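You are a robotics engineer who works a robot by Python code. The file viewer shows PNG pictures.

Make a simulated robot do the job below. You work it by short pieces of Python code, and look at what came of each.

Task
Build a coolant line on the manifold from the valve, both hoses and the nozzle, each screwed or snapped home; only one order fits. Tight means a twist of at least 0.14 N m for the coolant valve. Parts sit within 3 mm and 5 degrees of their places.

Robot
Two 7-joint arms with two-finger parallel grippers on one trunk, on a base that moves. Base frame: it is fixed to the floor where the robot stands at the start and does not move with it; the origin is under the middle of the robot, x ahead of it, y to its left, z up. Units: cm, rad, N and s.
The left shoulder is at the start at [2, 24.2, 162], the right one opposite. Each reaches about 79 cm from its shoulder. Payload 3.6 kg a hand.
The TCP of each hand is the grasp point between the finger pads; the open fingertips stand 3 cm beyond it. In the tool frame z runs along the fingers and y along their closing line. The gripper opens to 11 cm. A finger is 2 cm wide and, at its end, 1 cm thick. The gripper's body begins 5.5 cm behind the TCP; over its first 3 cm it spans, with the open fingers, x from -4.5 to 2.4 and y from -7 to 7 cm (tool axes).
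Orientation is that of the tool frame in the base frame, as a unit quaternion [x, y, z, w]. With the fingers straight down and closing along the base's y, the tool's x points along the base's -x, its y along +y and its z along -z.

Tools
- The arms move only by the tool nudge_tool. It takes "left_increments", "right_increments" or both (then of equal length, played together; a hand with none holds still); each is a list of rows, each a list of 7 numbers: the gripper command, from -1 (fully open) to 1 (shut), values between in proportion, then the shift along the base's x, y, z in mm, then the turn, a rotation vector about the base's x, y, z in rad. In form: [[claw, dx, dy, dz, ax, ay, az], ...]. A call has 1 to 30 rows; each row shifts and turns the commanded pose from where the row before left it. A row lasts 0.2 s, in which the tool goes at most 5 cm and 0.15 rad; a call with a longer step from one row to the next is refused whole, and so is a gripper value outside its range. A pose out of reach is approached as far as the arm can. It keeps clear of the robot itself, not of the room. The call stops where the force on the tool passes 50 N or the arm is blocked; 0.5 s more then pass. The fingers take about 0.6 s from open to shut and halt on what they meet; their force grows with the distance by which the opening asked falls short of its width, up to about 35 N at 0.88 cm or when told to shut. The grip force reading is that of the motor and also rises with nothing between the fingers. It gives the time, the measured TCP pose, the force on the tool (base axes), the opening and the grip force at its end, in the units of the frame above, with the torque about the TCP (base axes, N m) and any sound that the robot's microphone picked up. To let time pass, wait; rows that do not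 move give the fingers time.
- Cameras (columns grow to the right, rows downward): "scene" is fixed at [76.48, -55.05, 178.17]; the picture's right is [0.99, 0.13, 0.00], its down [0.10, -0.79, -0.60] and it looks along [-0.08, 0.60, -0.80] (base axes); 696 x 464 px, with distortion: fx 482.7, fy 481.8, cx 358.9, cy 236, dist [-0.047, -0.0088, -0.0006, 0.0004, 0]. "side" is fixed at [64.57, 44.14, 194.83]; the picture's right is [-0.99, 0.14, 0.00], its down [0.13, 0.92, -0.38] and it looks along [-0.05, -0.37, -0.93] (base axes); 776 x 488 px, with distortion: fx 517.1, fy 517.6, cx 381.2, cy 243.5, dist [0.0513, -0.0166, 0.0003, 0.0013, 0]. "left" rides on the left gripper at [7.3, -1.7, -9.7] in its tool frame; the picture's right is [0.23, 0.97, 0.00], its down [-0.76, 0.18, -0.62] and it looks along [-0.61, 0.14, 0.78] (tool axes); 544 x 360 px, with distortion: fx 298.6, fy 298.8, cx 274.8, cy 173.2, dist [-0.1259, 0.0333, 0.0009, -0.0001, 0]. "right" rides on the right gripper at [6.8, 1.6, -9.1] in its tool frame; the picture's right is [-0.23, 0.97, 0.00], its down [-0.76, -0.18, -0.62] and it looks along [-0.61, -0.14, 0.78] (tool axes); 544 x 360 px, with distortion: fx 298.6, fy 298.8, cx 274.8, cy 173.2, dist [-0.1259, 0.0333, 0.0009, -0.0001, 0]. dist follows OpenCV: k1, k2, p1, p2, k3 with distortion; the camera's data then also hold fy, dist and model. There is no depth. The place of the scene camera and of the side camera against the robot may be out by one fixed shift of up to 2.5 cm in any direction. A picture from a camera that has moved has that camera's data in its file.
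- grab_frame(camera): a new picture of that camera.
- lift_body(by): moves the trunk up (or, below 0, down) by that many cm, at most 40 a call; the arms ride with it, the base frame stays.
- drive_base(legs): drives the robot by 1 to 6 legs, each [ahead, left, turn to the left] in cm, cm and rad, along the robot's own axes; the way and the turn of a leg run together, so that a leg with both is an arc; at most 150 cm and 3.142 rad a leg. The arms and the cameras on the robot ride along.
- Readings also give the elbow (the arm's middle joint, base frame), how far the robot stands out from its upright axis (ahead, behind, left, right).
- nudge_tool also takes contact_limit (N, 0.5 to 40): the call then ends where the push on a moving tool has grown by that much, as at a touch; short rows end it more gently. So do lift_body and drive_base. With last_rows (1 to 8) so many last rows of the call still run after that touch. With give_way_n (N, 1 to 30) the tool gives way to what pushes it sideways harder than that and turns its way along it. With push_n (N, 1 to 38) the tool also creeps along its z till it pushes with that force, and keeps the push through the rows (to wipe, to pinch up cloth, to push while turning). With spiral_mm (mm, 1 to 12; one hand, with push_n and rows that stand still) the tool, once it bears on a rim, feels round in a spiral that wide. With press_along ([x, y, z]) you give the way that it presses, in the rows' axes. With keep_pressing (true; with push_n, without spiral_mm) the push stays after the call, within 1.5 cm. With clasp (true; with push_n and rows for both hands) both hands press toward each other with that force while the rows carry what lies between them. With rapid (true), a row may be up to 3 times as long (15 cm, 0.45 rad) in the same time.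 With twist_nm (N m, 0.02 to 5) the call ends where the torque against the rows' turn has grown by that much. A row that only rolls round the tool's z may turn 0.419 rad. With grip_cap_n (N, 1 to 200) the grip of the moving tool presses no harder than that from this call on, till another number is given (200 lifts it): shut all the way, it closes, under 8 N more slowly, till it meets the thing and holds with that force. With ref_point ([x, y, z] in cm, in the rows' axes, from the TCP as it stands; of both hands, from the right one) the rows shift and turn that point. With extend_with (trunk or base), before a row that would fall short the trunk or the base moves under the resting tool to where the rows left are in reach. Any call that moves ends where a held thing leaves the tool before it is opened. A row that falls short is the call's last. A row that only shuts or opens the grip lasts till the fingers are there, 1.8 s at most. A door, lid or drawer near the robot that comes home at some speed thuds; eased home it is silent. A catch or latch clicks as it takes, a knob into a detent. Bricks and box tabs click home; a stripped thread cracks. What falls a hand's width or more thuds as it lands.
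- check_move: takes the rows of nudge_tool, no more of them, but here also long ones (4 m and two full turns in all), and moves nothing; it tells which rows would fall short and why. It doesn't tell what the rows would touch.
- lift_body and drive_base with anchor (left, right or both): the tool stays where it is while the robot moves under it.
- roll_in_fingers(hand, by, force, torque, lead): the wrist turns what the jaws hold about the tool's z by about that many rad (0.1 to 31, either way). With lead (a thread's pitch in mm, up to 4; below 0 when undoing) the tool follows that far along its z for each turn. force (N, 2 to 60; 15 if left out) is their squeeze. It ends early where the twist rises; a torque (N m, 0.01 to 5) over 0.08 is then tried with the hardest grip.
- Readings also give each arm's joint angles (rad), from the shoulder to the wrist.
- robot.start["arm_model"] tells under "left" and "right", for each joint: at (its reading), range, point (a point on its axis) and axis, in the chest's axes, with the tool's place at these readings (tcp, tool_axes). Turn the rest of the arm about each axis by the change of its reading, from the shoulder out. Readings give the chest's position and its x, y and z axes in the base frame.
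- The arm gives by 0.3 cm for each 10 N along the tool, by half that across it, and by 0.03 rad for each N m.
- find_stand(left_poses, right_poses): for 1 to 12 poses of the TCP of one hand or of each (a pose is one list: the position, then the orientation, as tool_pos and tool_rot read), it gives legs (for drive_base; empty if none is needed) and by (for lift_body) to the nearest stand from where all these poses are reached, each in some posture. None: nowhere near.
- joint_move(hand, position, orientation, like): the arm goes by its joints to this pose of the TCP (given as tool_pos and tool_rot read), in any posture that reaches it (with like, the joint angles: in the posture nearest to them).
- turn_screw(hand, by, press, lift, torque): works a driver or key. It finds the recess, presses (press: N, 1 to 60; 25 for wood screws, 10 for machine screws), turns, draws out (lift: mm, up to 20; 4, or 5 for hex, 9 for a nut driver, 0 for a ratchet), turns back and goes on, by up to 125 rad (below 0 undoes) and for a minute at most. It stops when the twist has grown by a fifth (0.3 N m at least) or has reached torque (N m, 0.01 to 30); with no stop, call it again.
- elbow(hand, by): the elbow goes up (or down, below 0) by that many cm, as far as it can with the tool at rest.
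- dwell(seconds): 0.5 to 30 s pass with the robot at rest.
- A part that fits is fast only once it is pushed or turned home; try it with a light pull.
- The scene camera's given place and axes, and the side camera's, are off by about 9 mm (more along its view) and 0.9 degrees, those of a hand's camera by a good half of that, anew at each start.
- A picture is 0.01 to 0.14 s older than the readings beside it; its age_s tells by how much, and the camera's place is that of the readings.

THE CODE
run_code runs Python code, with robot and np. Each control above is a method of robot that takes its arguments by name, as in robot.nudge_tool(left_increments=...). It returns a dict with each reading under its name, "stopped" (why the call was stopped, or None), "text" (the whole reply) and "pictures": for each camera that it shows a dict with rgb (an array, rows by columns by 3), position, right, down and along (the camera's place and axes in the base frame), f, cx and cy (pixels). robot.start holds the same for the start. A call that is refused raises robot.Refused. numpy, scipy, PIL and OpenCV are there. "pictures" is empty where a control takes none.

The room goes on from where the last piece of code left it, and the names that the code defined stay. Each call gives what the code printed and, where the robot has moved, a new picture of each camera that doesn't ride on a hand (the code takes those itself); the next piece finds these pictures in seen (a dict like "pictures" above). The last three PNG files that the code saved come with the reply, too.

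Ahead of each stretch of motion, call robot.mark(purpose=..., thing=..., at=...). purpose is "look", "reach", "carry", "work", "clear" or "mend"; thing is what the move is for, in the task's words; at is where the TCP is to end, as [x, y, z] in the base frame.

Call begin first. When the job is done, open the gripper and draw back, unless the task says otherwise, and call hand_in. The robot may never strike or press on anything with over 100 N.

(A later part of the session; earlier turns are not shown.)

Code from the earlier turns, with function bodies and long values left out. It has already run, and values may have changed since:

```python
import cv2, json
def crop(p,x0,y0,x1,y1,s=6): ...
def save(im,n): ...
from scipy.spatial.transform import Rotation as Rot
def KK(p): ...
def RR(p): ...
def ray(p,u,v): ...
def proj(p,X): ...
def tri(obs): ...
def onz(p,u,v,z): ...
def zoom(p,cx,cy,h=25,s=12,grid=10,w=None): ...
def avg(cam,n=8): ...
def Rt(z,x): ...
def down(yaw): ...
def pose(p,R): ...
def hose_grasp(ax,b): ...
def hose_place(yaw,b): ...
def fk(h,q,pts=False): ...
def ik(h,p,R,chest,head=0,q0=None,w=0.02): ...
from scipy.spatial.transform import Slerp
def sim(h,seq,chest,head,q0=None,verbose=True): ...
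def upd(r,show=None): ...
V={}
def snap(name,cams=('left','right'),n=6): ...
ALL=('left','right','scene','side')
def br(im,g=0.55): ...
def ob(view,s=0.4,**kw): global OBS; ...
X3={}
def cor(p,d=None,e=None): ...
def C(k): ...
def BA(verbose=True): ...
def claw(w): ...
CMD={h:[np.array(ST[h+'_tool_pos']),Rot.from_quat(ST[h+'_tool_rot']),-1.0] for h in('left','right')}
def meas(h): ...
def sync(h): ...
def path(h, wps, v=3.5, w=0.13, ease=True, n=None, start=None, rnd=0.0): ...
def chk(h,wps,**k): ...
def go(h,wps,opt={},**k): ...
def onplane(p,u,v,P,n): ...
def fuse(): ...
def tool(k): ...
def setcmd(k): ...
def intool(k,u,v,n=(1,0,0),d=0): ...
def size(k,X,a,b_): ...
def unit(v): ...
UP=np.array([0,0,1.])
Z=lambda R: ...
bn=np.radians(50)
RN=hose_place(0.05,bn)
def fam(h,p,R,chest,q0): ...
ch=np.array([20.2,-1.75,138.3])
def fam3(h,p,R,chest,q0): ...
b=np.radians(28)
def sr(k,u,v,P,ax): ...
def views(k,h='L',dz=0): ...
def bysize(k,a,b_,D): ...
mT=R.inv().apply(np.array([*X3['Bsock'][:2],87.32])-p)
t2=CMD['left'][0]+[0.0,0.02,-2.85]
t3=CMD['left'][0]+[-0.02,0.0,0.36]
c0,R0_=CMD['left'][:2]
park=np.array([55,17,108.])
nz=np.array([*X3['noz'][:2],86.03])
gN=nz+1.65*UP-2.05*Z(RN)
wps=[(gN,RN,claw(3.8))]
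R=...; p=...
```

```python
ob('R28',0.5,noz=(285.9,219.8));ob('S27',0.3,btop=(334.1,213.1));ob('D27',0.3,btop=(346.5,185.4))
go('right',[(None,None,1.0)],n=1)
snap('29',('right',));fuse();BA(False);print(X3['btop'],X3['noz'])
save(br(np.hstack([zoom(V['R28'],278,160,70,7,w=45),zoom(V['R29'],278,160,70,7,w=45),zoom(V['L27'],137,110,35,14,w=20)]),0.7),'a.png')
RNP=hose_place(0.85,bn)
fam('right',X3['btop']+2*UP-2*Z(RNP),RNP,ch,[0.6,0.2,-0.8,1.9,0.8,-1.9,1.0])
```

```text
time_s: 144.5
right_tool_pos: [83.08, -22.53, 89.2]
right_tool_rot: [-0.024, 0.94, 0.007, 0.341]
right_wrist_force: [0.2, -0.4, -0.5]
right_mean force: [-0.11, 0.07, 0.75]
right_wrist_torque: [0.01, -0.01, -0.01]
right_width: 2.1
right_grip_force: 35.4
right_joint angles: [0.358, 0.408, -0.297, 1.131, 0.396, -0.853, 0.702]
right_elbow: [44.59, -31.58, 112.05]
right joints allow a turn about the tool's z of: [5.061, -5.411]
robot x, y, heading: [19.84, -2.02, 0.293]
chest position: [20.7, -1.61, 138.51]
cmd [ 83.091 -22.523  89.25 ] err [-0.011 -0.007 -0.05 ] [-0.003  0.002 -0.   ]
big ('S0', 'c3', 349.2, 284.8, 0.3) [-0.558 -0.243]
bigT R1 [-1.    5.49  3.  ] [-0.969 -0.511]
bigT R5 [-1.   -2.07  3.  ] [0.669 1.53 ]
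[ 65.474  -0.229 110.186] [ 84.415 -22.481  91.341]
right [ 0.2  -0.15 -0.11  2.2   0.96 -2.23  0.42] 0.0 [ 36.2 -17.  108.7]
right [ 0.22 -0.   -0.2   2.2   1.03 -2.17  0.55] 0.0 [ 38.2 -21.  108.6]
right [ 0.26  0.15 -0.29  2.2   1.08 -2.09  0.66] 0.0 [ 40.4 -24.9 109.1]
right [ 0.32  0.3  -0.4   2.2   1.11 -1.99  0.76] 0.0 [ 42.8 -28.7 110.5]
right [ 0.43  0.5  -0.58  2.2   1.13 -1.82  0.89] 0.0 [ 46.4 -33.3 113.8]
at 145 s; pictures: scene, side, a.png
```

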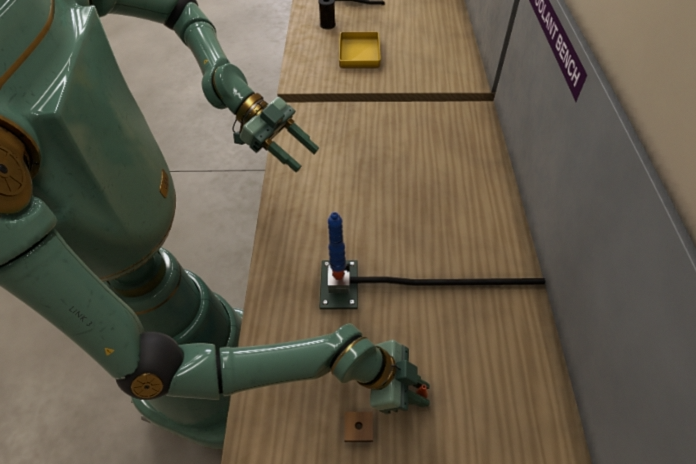

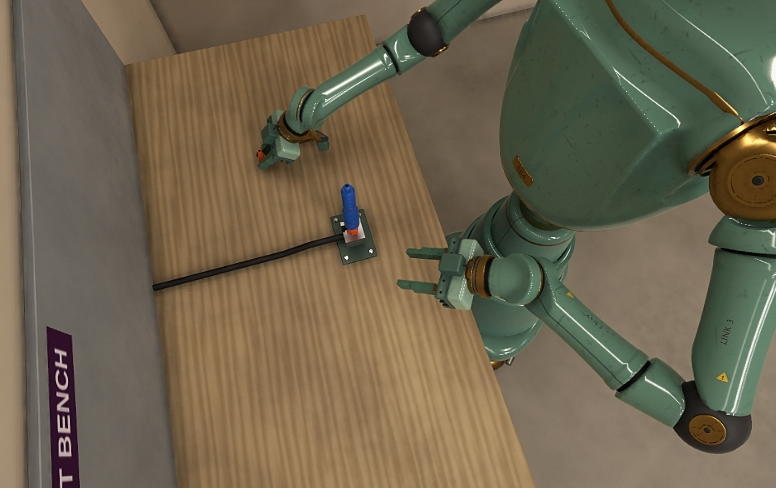

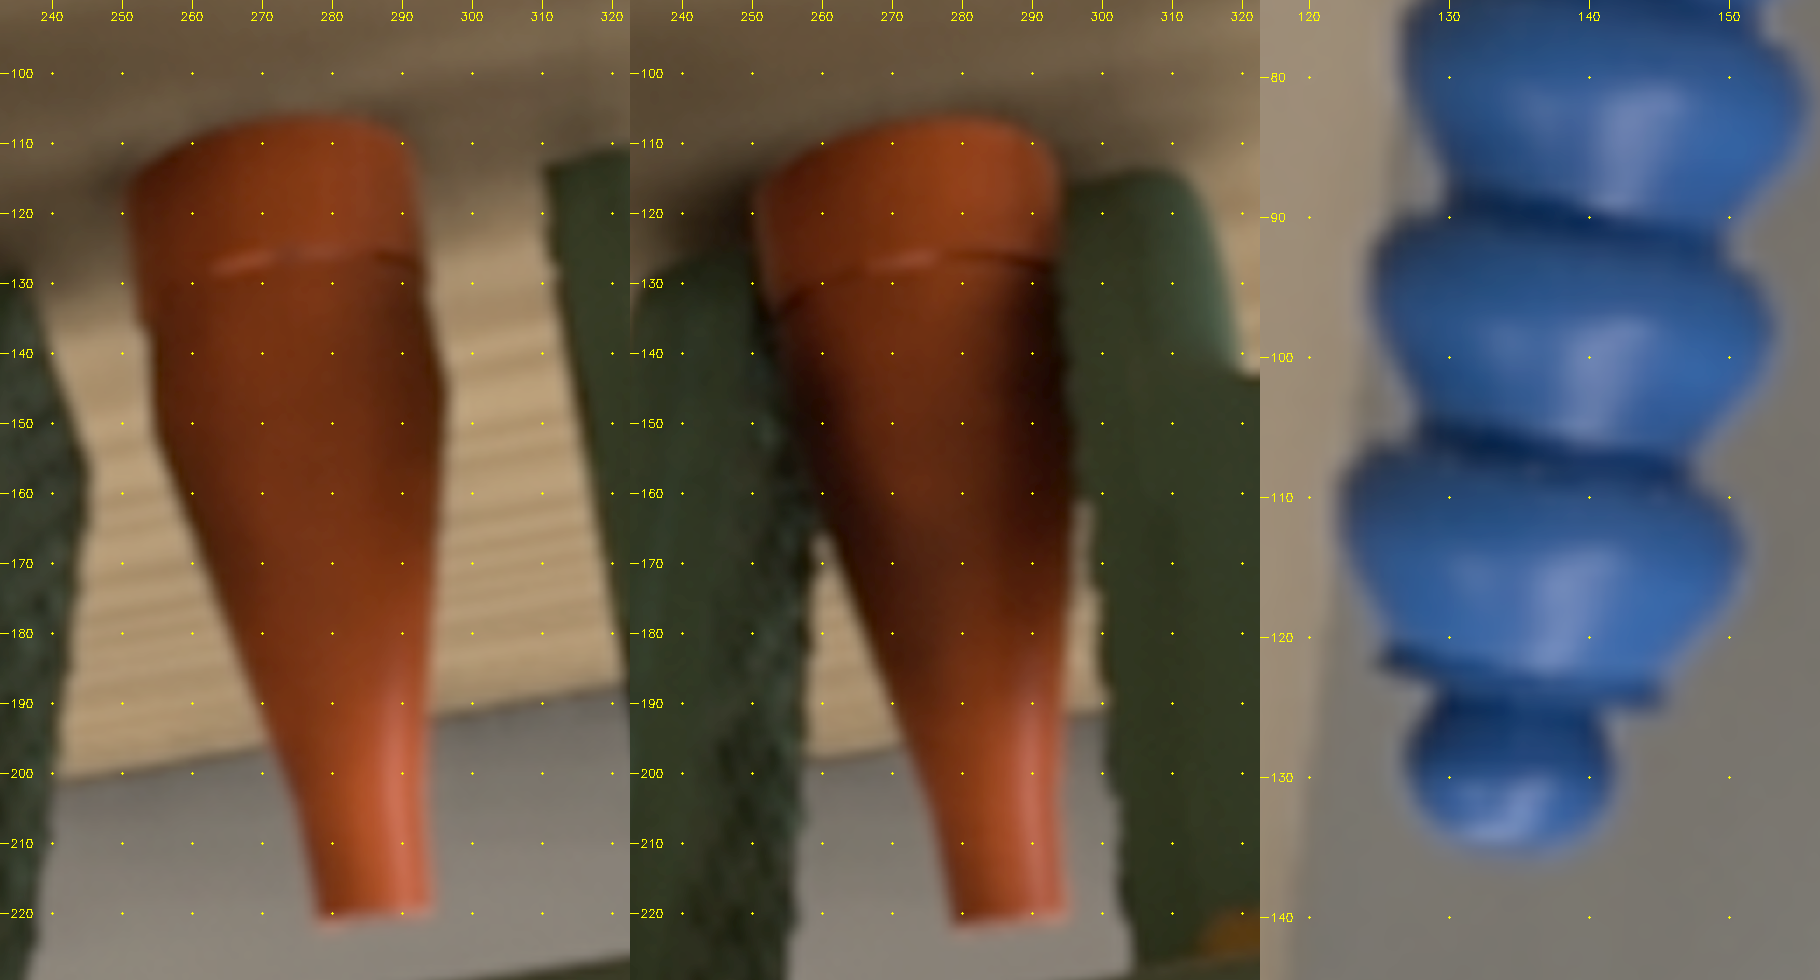

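```python
ob('L27',0.6,btop=(133.6,135));BA(False);print(X3['btop'])
p,R=tool('R28');mT=R.inv().apply(np.array([*X3['noz'][:2],85.96])-p);mT[1]=0;aT=R.inv().apply(UP);print(mT,RNP.apply(aT))
bt=np.array([65.52,-0.23,110.17]);tgt=bt+1.2*UP-RNP.apply(mT);c0,R0_=CMD['right'][:2]
sl=Slerp([0,1],Rot.concatenate([R0_,RNP]))
wps=[(c0+3*UP,None,None),([77,-17,105],sl(0.4),None),(tgt+[3,-4,1.3],sl(0.95),None),(tgt,RNP,None)]
if 'every row' in chk('right',wps,v=2.8,rnd=0.5)['text']:
    robot.mark(purpose='carry',thing='nozzle',at=list(tgt))
    go('right',wps,v=2.8,rnd=0.5)
    snap('30',ALL);fuse()
    save(br(np.hstack([zoom(V['R30'],270,135,98,5,w=50),zoom(V['L30'],133,145,49,10,w=35)]),0.7),'a.png')
    save(br(np.hstack([zoom(V['S30'],335,208,30,13,w=24),zoom(V['D30'],347,182,30,13,w=24)]),0.7),'b.png')
    p,R=tool('R30');print('mouth',p+R.apply(mT),proj(C('R30'),[p+R.apply(mT),bt,bt+1.2*UP]),proj(C('L30'),[p+R.apply(mT),bt,bt+1.2*UP,bt+6.55*UP]))
```

```text
big ('S0', 'c3', 349.2, 284.8, 0.3) [-0.566 -0.253]
bigT R1 [-1.    5.49  3.  ] [-0.965 -0.514]
bigT R5 [-1.   -2.07  3.  ] [0.669 1.532]
[ 65.521  -0.197 110.188]
[1.012 0.    3.344] [ 0.    -0.004  1.   ]
17 rows: every row is in reach
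time_s: 148.5
right_tool_pos: [64.54, -1.19, 114.43]
right_tool_rot: [-0.388, 0.856, 0.14, 0.31]
right_wrist_force: [0.4, 0.3, -0.2]
right_wrist_torque: [-0.01, 0.03, -0.01]
right_width: 2.08
right_grip_force: 34.6
right_joint angles: [0.442, 0.469, -0.543, 2.239, 1.152, -1.902, 0.915]
right_elbow: [46.5, -32.21, 113.02]
right joints allow a turn about the tool's z of: [2.269, -4.189]
robot x, y, heading: [19.84, -2.02, 0.293]
chest position: [20.78, -1.59, 138.4]
cmd [ 64.613  -1.263 114.582] err [-0.073  0.073 -0.152] [-0.003  0.002  0.001]
mouth [ 65.37   -0.211 111.25 ] [[271.817 115.396]
 [267.037  97.794]
 [270.075 118.594]] [[130.341 146.313]
 [132.752 134.943]
 [131.232 147.493]
 [125.416 201.357]]
at 149 s; pictures: scene, side, a.png, b.png
```

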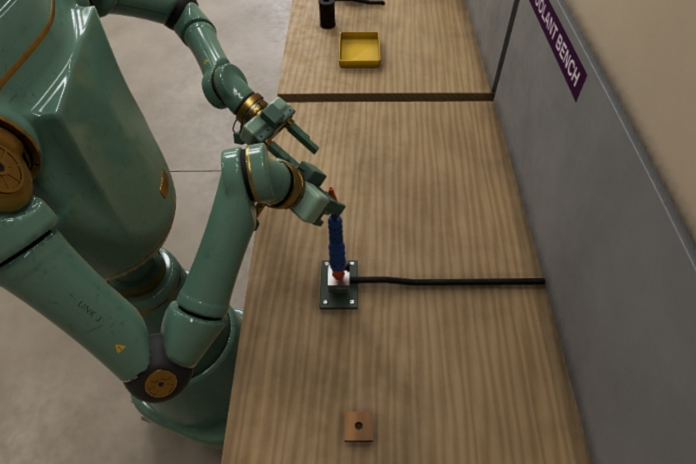

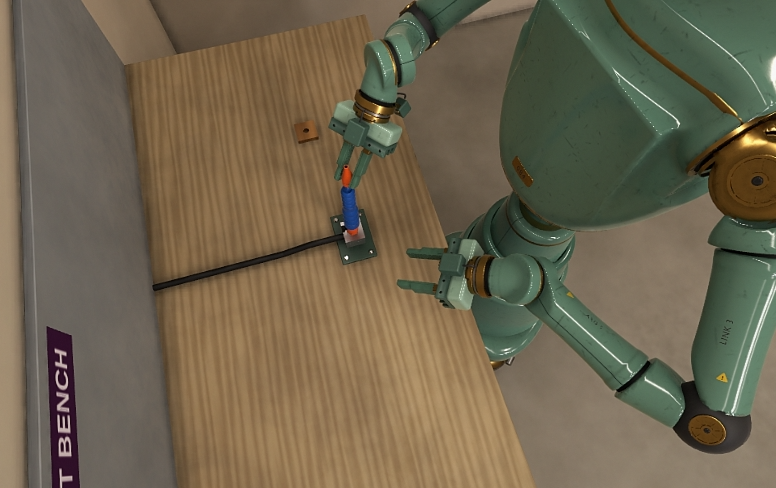

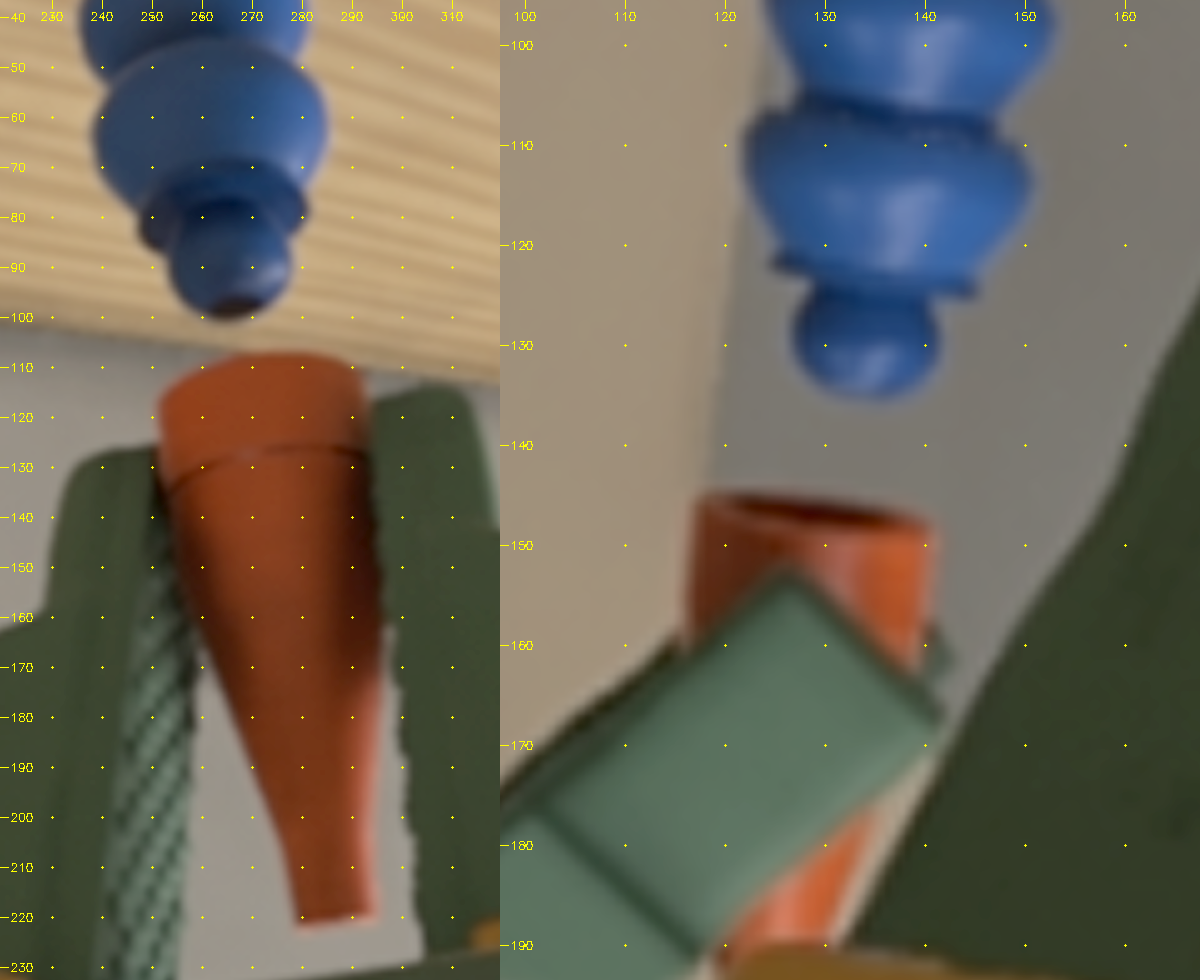

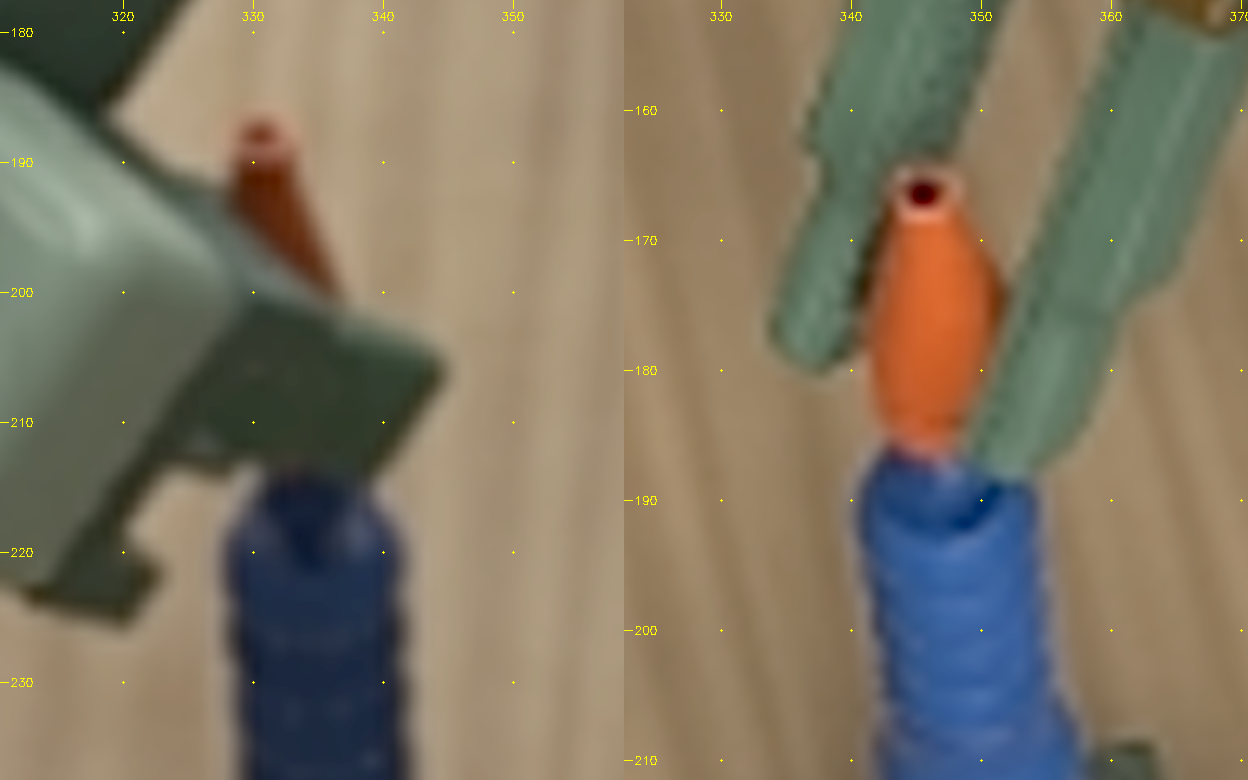

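```python
m_,e1=tri([(C('L30'),129.2,146.5),(C('R30'),271.9,115.3)]);b_,e2=tri([(C('L30'),133.6,135),(C('R30'),266.8,97.7)]);print(m_,b_,e1,e2)
t_,e3=tri([(C('S30'),330.7,188),(C('D30'),345.5,166.3)]);print('tip',t_,e3,tri([(C('S27'),334.1,213.1),(C('D27'),346.5,185.4)]))
off=(b_-m_)*[1,1,0];lag=(CMD['right'][0]-tool('R30')[0])*[1,1,0];print(off,lag)
t2=CMD['right'][0]+off-0.7*lag+[0,0,-0.95]
robot.mark(purpose='carry',thing='nozzle',at=list(t2))
go('right',[(t2,None,None)],opt=dict(contact_limit=4),n=4,ease=False)
snap('31',('left','right'));fuse()
save(br(np.hstack([zoom(V['R31'],270,115,49,10,w=35),zoom(V['L31'],133,135,35,14,w=25)]),0.7),'a.png')
```

```text
[ 65.294  -0.273 111.283] [ 65.577  -0.192 110.149] [0.0, 0.0] [0.02, 0.02]
tip [ 65.23   -0.298 116.777] [0.0, 0.0] (array([ 65.515,  -0.206, 110.187]), [0.01, 0.01])
[ 0.283  0.081 -0.   ] [ 0.145 -0.027  0.   ]
time_s: 149.7
right_tool_pos: [64.73, -1.26, 113.59]
right_tool_rot: [-0.388, 0.856, 0.14, 0.31]
right_wrist_force: [0.5, -0.4, -0.4]
right_wrist_torque: [0.0, 0.02, -0.01]
right_width: 2.08
right_grip_force: 35.4
right_joint angles: [0.426, 0.469, -0.545, 2.22, 1.124, -1.866, 0.883]
right_elbow: [46.29, -32.41, 113.01]
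right joints allow a turn about the tool's z of: [2.094, -4.189]
robot x, y, heading: [19.84, -2.02, 0.293]
chest position: [20.77, -1.58, 138.4]
cmd [ 64.795  -1.163 113.632] err [-0.065 -0.097 -0.042] [-0.003  0.002  0.001]
at 150 s; pictures: scene, side, a.png
```

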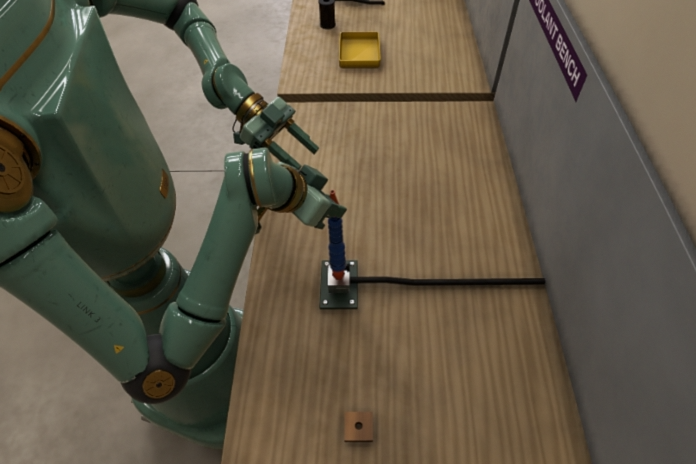

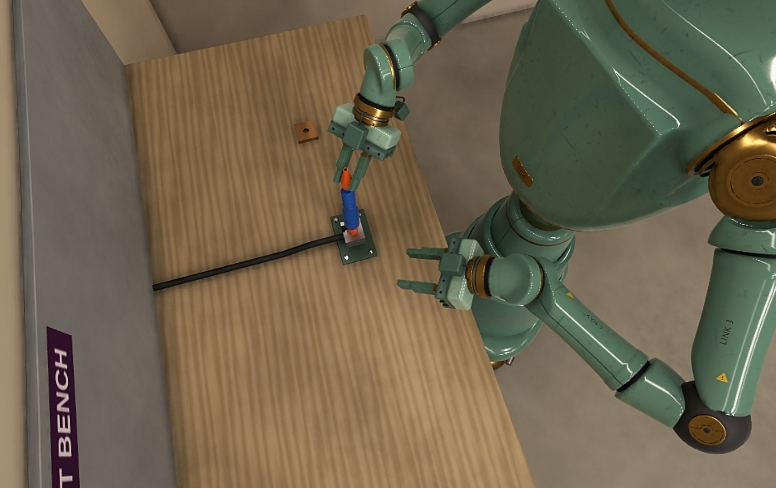

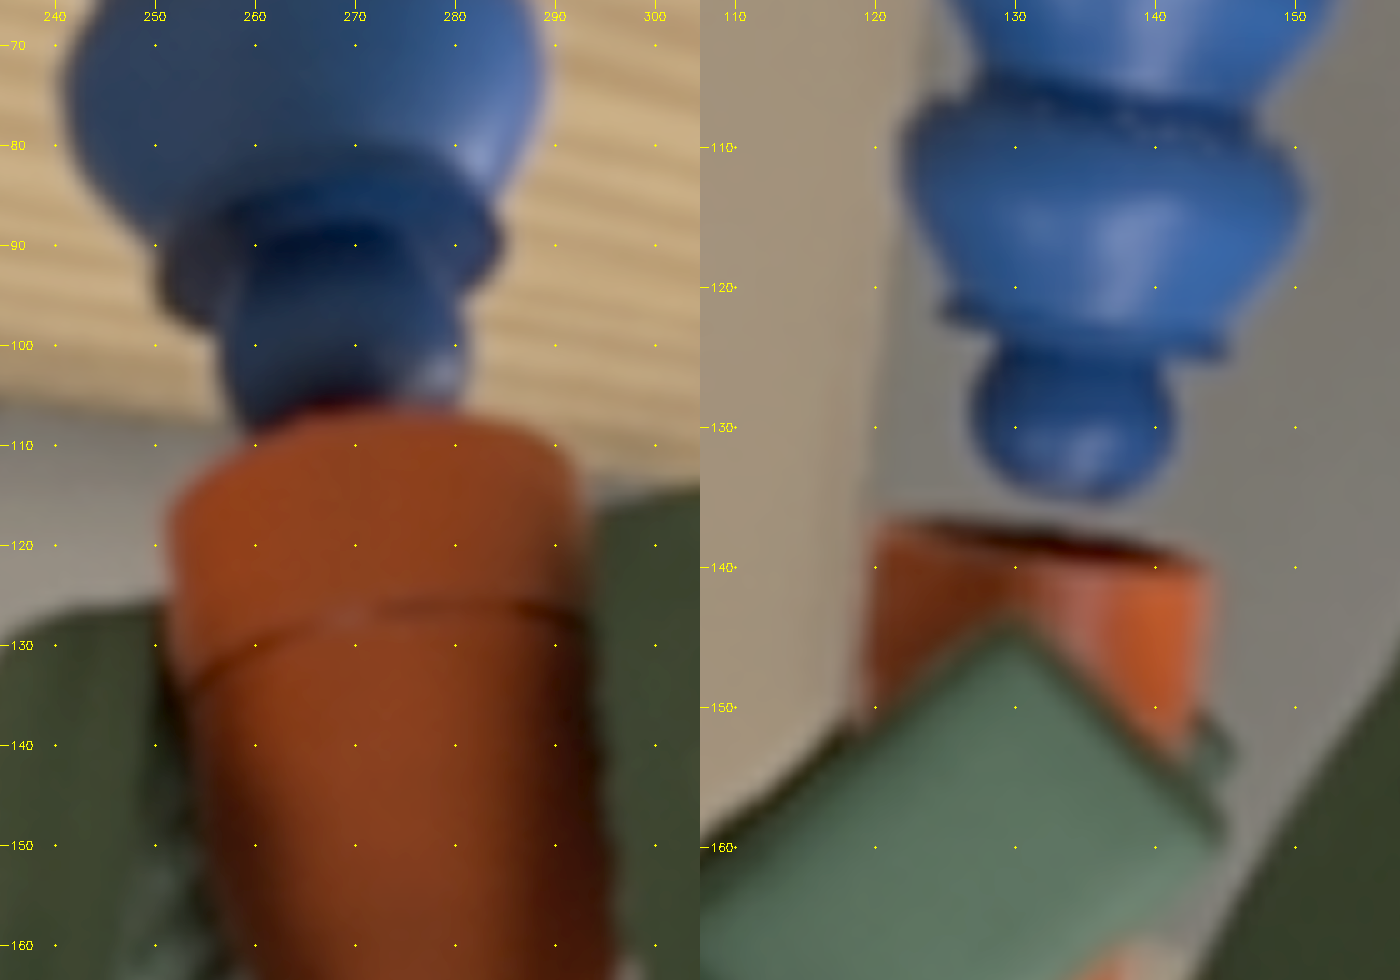

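```python
c0=CMD['right'][0];t2=c0+[0.12,0.08,-1.7]
robot.mark(purpose='work',thing='nozzle',at=list(t2))
go('right',[(c0+[0.08,0.04,-0.3],None,None),(c0+[0.08,0.04,-1.2],None,None),(t2,None,None)],opt=dict(contact_limit=7),n=8,ease=False,v=0.25)
snap('32',('left','right'));fuse()
save(br(np.hstack([zoom(V['R32'],270,135,98,5,w=50),zoom(V['L32'],133,145,49,10,w=35)]),0.7),'a.png')
```

```text
time_s: 151.7
right_tool_pos: [64.89, -1.08, 112.65]
right_tool_rot: [-0.386, 0.856, 0.14, 0.312]
right_wrist_force: [-1.0, 0.5, -1.5]
right_wrist_torque: [0.0, 0.02, 0.02]
right_width: 2.08
right_grip_force: 35.1
right_joint angles: [0.405, 0.469, -0.55, 2.203, 1.084, -1.817, 0.848]
right_elbow: [45.67, -32.8, 112.72]
right joints allow a turn about the tool's z of: [2.094, -5.061]
robot x, y, heading: [19.84, -2.02, 0.293]
chest position: [20.77, -1.58, 138.4]
heard: pop
stopped in row 7 (right hand): the force on the tool changed by as much as was asked; the commanded pose now lies on the row's line, as far along as the tool got
STOPPED stopped in row 7 (right hand): the force on the tool changed by as much as was asked; the commanded pose now lies on the row's line, as far along as the tool got
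cmd [ 64.89  -1.08 112.65] err [0. 0. 0.] [0. 0. 0.]
at 152 s; pictures: scene, side, a.png
```

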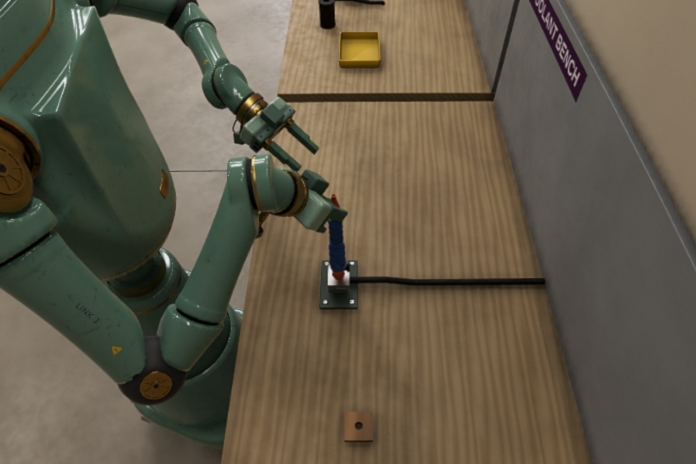

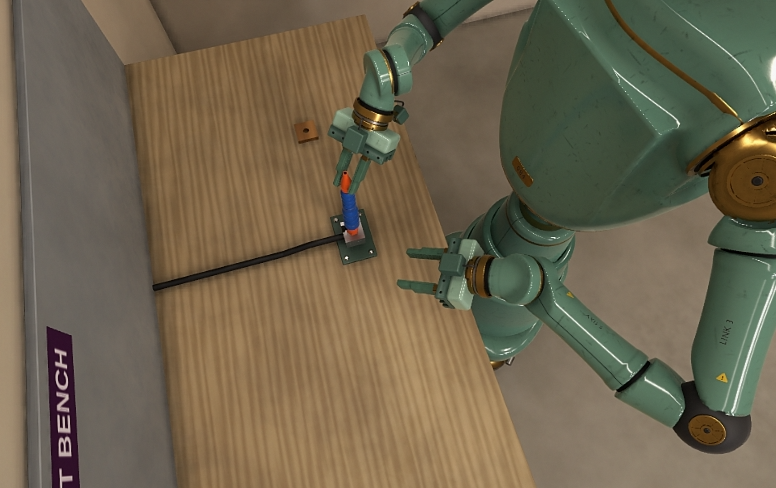

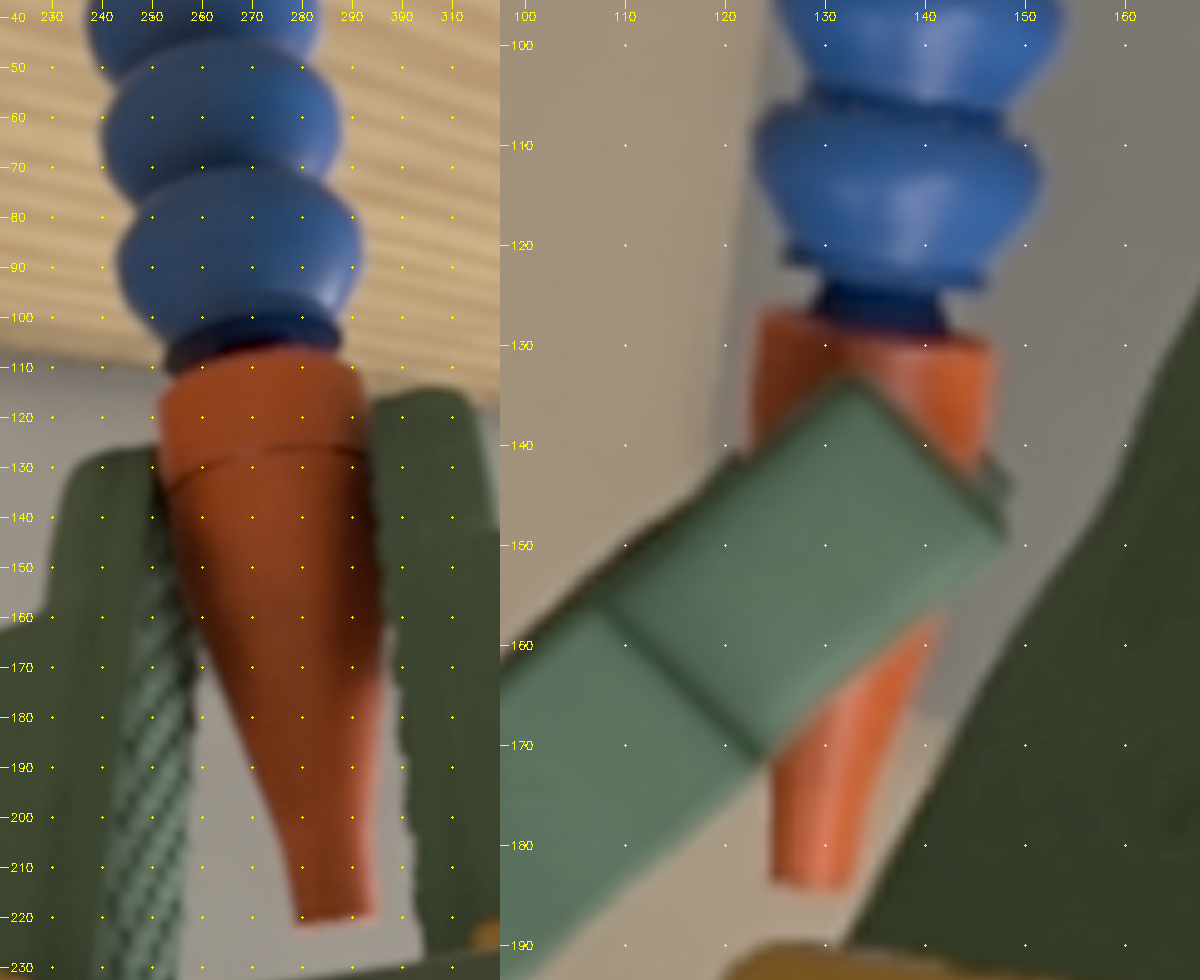

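```python
snap('32',('scene','side'))
a=zoom(V['L31'],143,68,70,7,w=30);b2=zoom(V['L32'],143,68,70,7,w=30)
df=np.clip(128+3*(b2.astype(int)-a.astype(int)),0,255).astype(np.uint8)
save(np.hstack([br(a,.7),br(b2,.7),df]),'a.png')
ims=[]
for c,(x,y) in(('S',(337,248)),('D',(350,210))):
    a=zoom(V[c+'30'],x,y,36,12,w=12);b2=zoom(V[c+'32'],x,y,36,12,w=12);ims+=[br(a,.7),br(b2,.7),np.clip(128+3*(b2.astype(int)-a.astype(int)),0,255).astype(np.uint8)]
save(np.hstack(ims),'b.png')
def shift(k1,k2,x0,y0,x1,y1):
    f=lambda k:(V[k]['rgb'][...,0].astype(np.float32))
    A=f(k1)[y0:y1,x0:x1].copy();W=np.array([[1,0,x0],[0,1,y0]],np.float32)
    cc,W=cv2.findTransformECC(A,f(k2),W,cv2.MOTION_TRANSLATION,(3,100,1e-6),None,1);return (W[:,2]-[x0,y0]).round(2),round(cc,3)
for y in(2,20,44,60,76,92): print(y,shift('L31','L32',int(128-y*0.08),y,int(176-y*0.2),y+18),shift('L27','L31',int(128-y*0.08),y,int(176-y*0.2),y+18))
```

```text
2 (array([ 0.4 , -0.66]), 0.998) (array([-0.41,  0.02]), 0.991)
20 (array([ 0.45, -0.58]), 0.997) (array([-0.24, -0.1 ]), 0.999)
44 (array([ 0.62, -0.57]), 0.999) (array([-0.28, -0.13]), 0.999)
60 (array([ 0.67, -0.68]), 0.998) (array([-0.3 ,  0.01]), 0.999)
76 (array([ 0.73, -0.7 ]), 0.998) (array([-0.28,  0.03]), 0.999)
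92 (array([ 0.8 , -0.67]), 0.997) (array([-0.29,  0.09]), 0.999)
at 152 s; pictures: a.png, b.png
```

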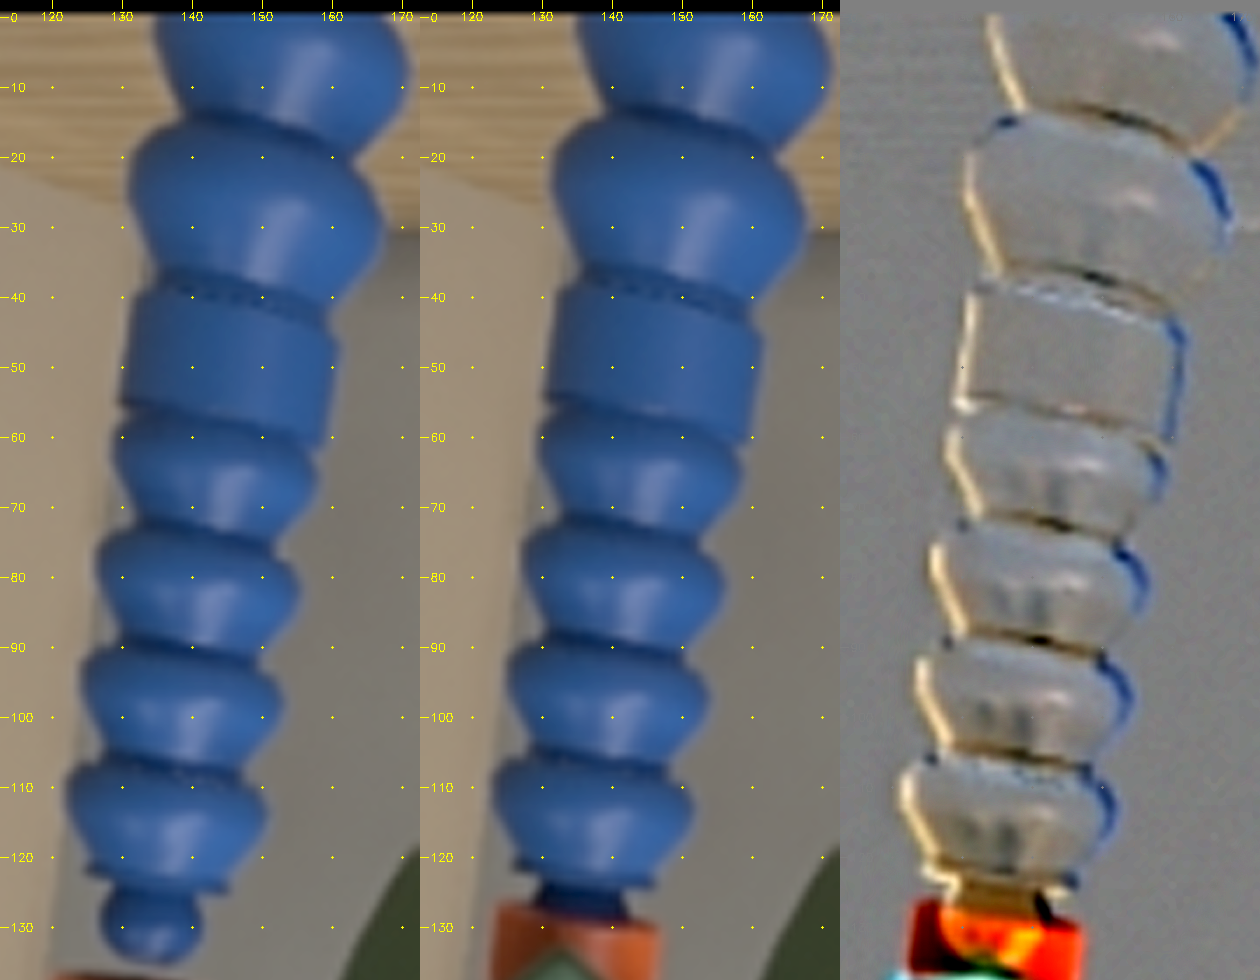

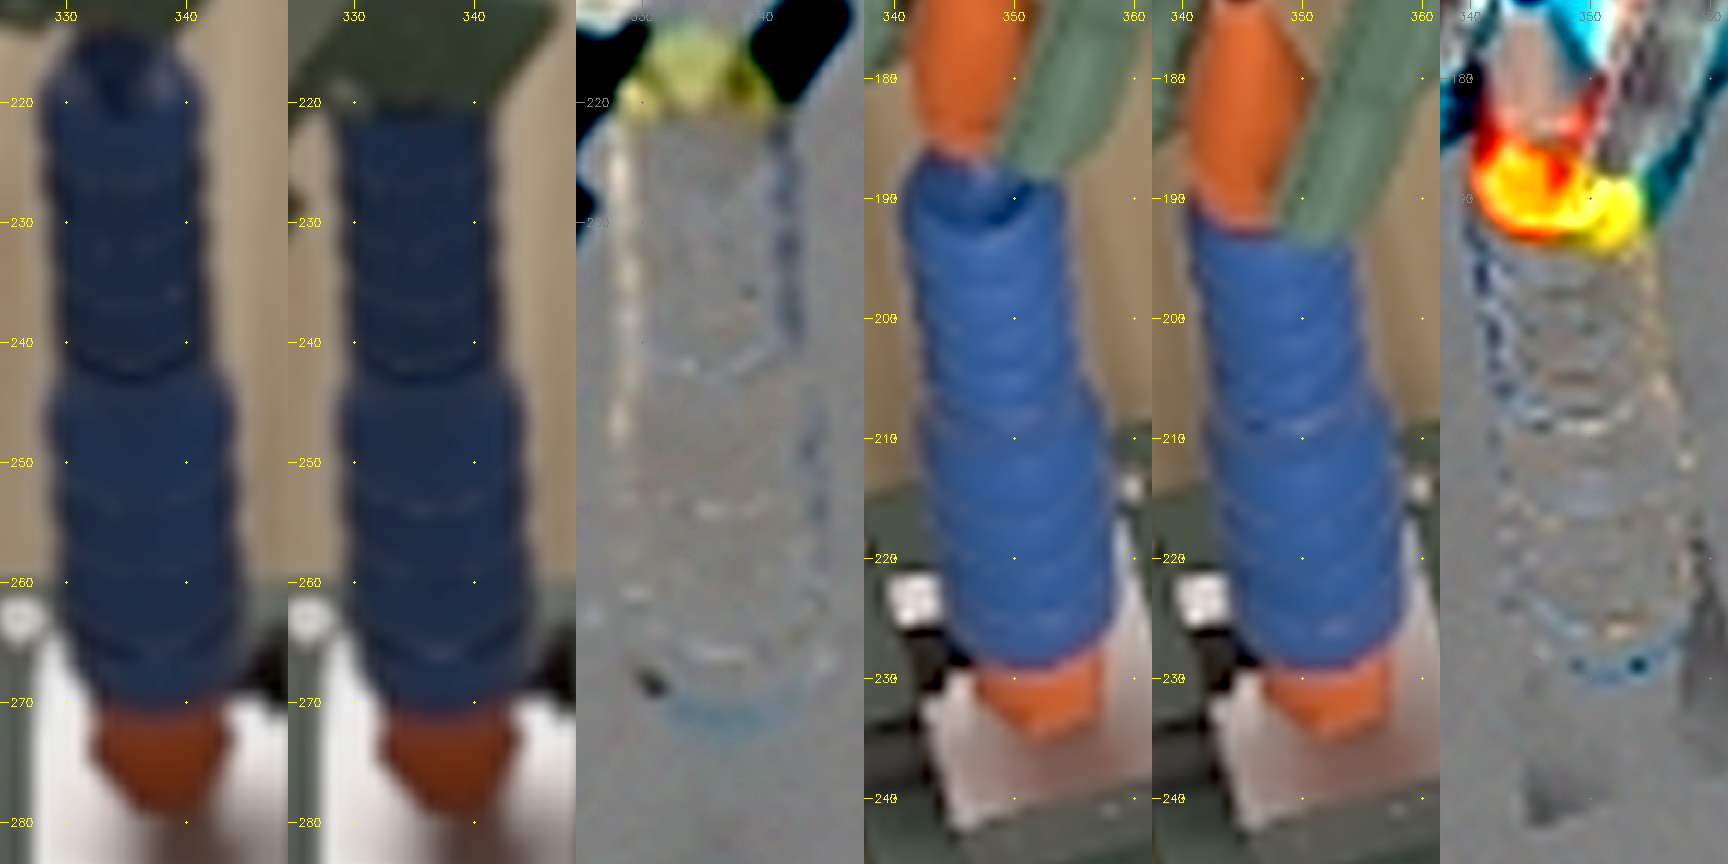

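```python
r=upd(robot.dwell(seconds=0.8),'right')
snap('33',('left',))
for y in(2,20,60,92): print(y,shift('L32','L33',int(128-y*0.08),y,int(176-y*0.2),y+18))
print('bg',shift('L31','L32',270,5,345,55),shift('L27','L31',270,5,345,55))
for c,boxes in(('S',[(326,224,344,238),(326,246,347,258),(328,262,346,273),(330,272,346,282)]),('D',[(339,196,358,206),(340,210,360,222),(343,223,360,231),(345,230,360,238)])):
    for bx in boxes: print(c,bx,shift(c+'30',c+'32',*bx),shift(c+'27',c+'30',*bx), shift(c+'22',c+'27',*bx) if bx[1]>(240 if c=='S' else 209) else '')
```

```text
time_s: 152.5
right_tool_pos: [64.82, -1.07, 112.83]
right_tool_rot: [-0.386, 0.856, 0.14, 0.313]
right_wrist_force: [-0.9, 0.3, 1.2]
right_mean force: [-0.09, 0.17, -0.06]
right_wrist_torque: [0.02, -0.01, 0.0]
right_width: 2.08
right_grip_force: 35.2
right_joint angles: [0.405, 0.469, -0.548, 2.204, 1.084, -1.817, 0.848]
right_elbow: [45.67, -32.8, 112.72]
robot x, y, heading: [19.84, -2.02, 0.293]
chest position: [20.77, -1.58, 138.41]
heard: pop
2 (array([ 0.2 , -0.35]), 0.999)
20 (array([ 0.12, -0.39]), 0.999)
60 (array([0.08, 0.8 ]), 0.999)
92 (array([0.01, 0.76]), 0.999)
bg (array([0.03, 0.17]), 0.999) (array([-0.18, -0.08]), 0.999)
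S (326, 224, 344, 238) (array([0.28, 0.27]), 0.996) (array([-0.01,  0.03]), 0.999) 
S (326, 246, 347, 258) (array([0.13, 0.22]), 0.999) (array([-0.06, -0.05]), 0.999) (array([ 0.01, -0.04]), 0.999)
S (328, 262, 346, 273) (array([-0.02,  0.15]), 0.998) (array([-0.01, -0.01]), 0.999) (array([0.01, 0.06]), 0.999)
S (330, 272, 346, 282) (array([-0.01,  0.03]), 1.0) (array([-0.04, -0.02]), 1.0) (array([-0.05,  0.02]), 0.999)
D (339, 196, 358, 206) (array([-0.18,  0.51]), 0.993) (array([0.04, 0.  ]), 0.999) 
D (340, 210, 360, 222) (array([-0.08,  0.01]), 0.985) (array([0.03, 0.03]), 0.994) (array([-0.06, -0.02]), 0.983)
D (343, 223, 360, 231) (array([0.04, 0.03]), 0.996) (array([ 0.17, -0.21]), 0.987) (array([ 0.01, -0.02]), 1.0)
D (345, 230, 360, 238) (array([-0.01,  0.08]), 0.994) (array([ 0.06, -0.09]), 0.897) (array([ 0.03, -0.04]), 0.996)
at 152 s; pictures: scene, side
```

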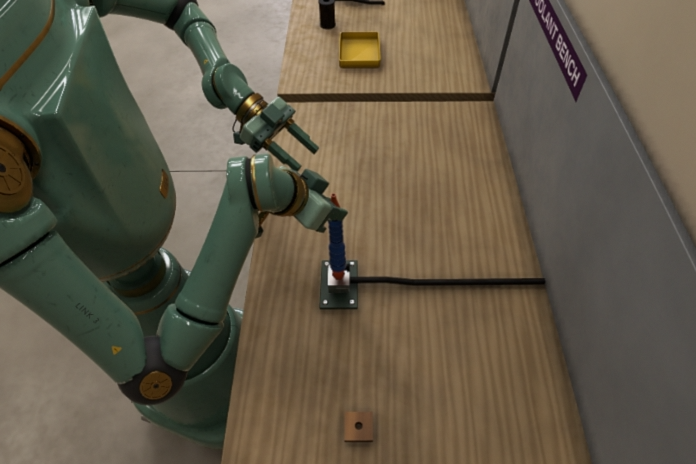

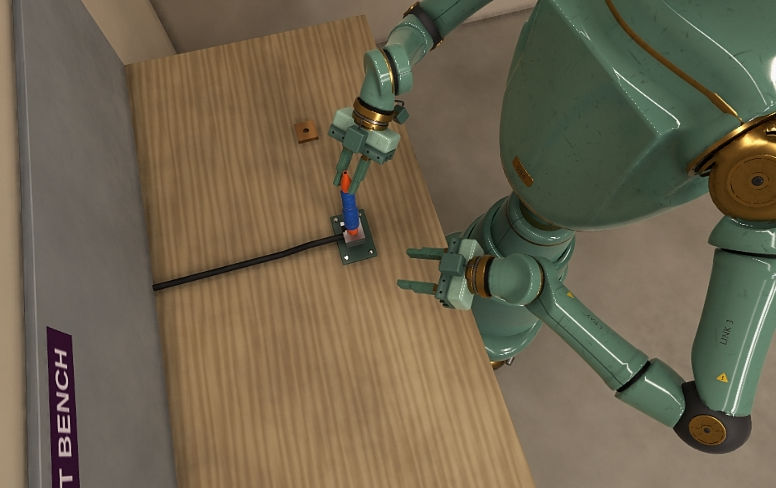

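```python
snap('34',ALL)
save(np.hstack([br(zoom(V[k],143,72,74,7,w=28),.7) for k in('L31','L32','L33','L34')]),'a.png')
save(np.hstack([br(zoom(V[k],262,70,70,6,w=40),.7) for k in('R31','R32','R34')]),'b.png')
for k in('L32','L33','L34'):
    print(k,[shift('L31',k,*bx)[0] for bx in[(128,2,176,20),(126,18,172,36),(123,60,164,78),(120,92,158,110),(270,5,345,55)]],'noz',shift('L32',k,118,165,142,188)[0])
print('R',shift('R32','R34',232,40,296,98))
for c,boxes in(('S',[(326,224,344,238),(326,246,347,258),(328,262,346,273),(330,272,346,282)]),):
    for bx in boxes: print(c,bx,shift(c+'30',c+'34',*bx))
```

```text
L32 [array([ 0.4 , -0.65]), array([ 0.45, -0.59]), array([ 0.67, -0.68]), array([ 0.79, -0.67]), array([0.03, 0.17])] noz [0. 0.]
L33 [array([ 0.57, -1.02]), array([ 0.57, -0.96]), array([0.73, 0.13]), array([0.81, 0.11]), array([-0.01, -0.08])] noz [-0.11  0.48]
L34 [array([ 0.57, -1.01]), array([ 0.56, -0.95]), array([0.74, 0.15]), array([0.81, 0.09]), array([-0.01, -0.07])] noz [-0.1   0.48]
R (array([-0.02, -0.1 ]), 0.999)
S (326, 224, 344, 238) (array([ 0.31, -0.23]), 0.997)
S (326, 246, 347, 258) (array([0.18, 0.2 ]), 0.999)
S (328, 262, 346, 273) (array([0.01, 0.09]), 0.999)
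S (330, 272, 346, 282) (array([0.02, 0.  ]), 0.999)
at 152 s; pictures: a.png, b.png
```

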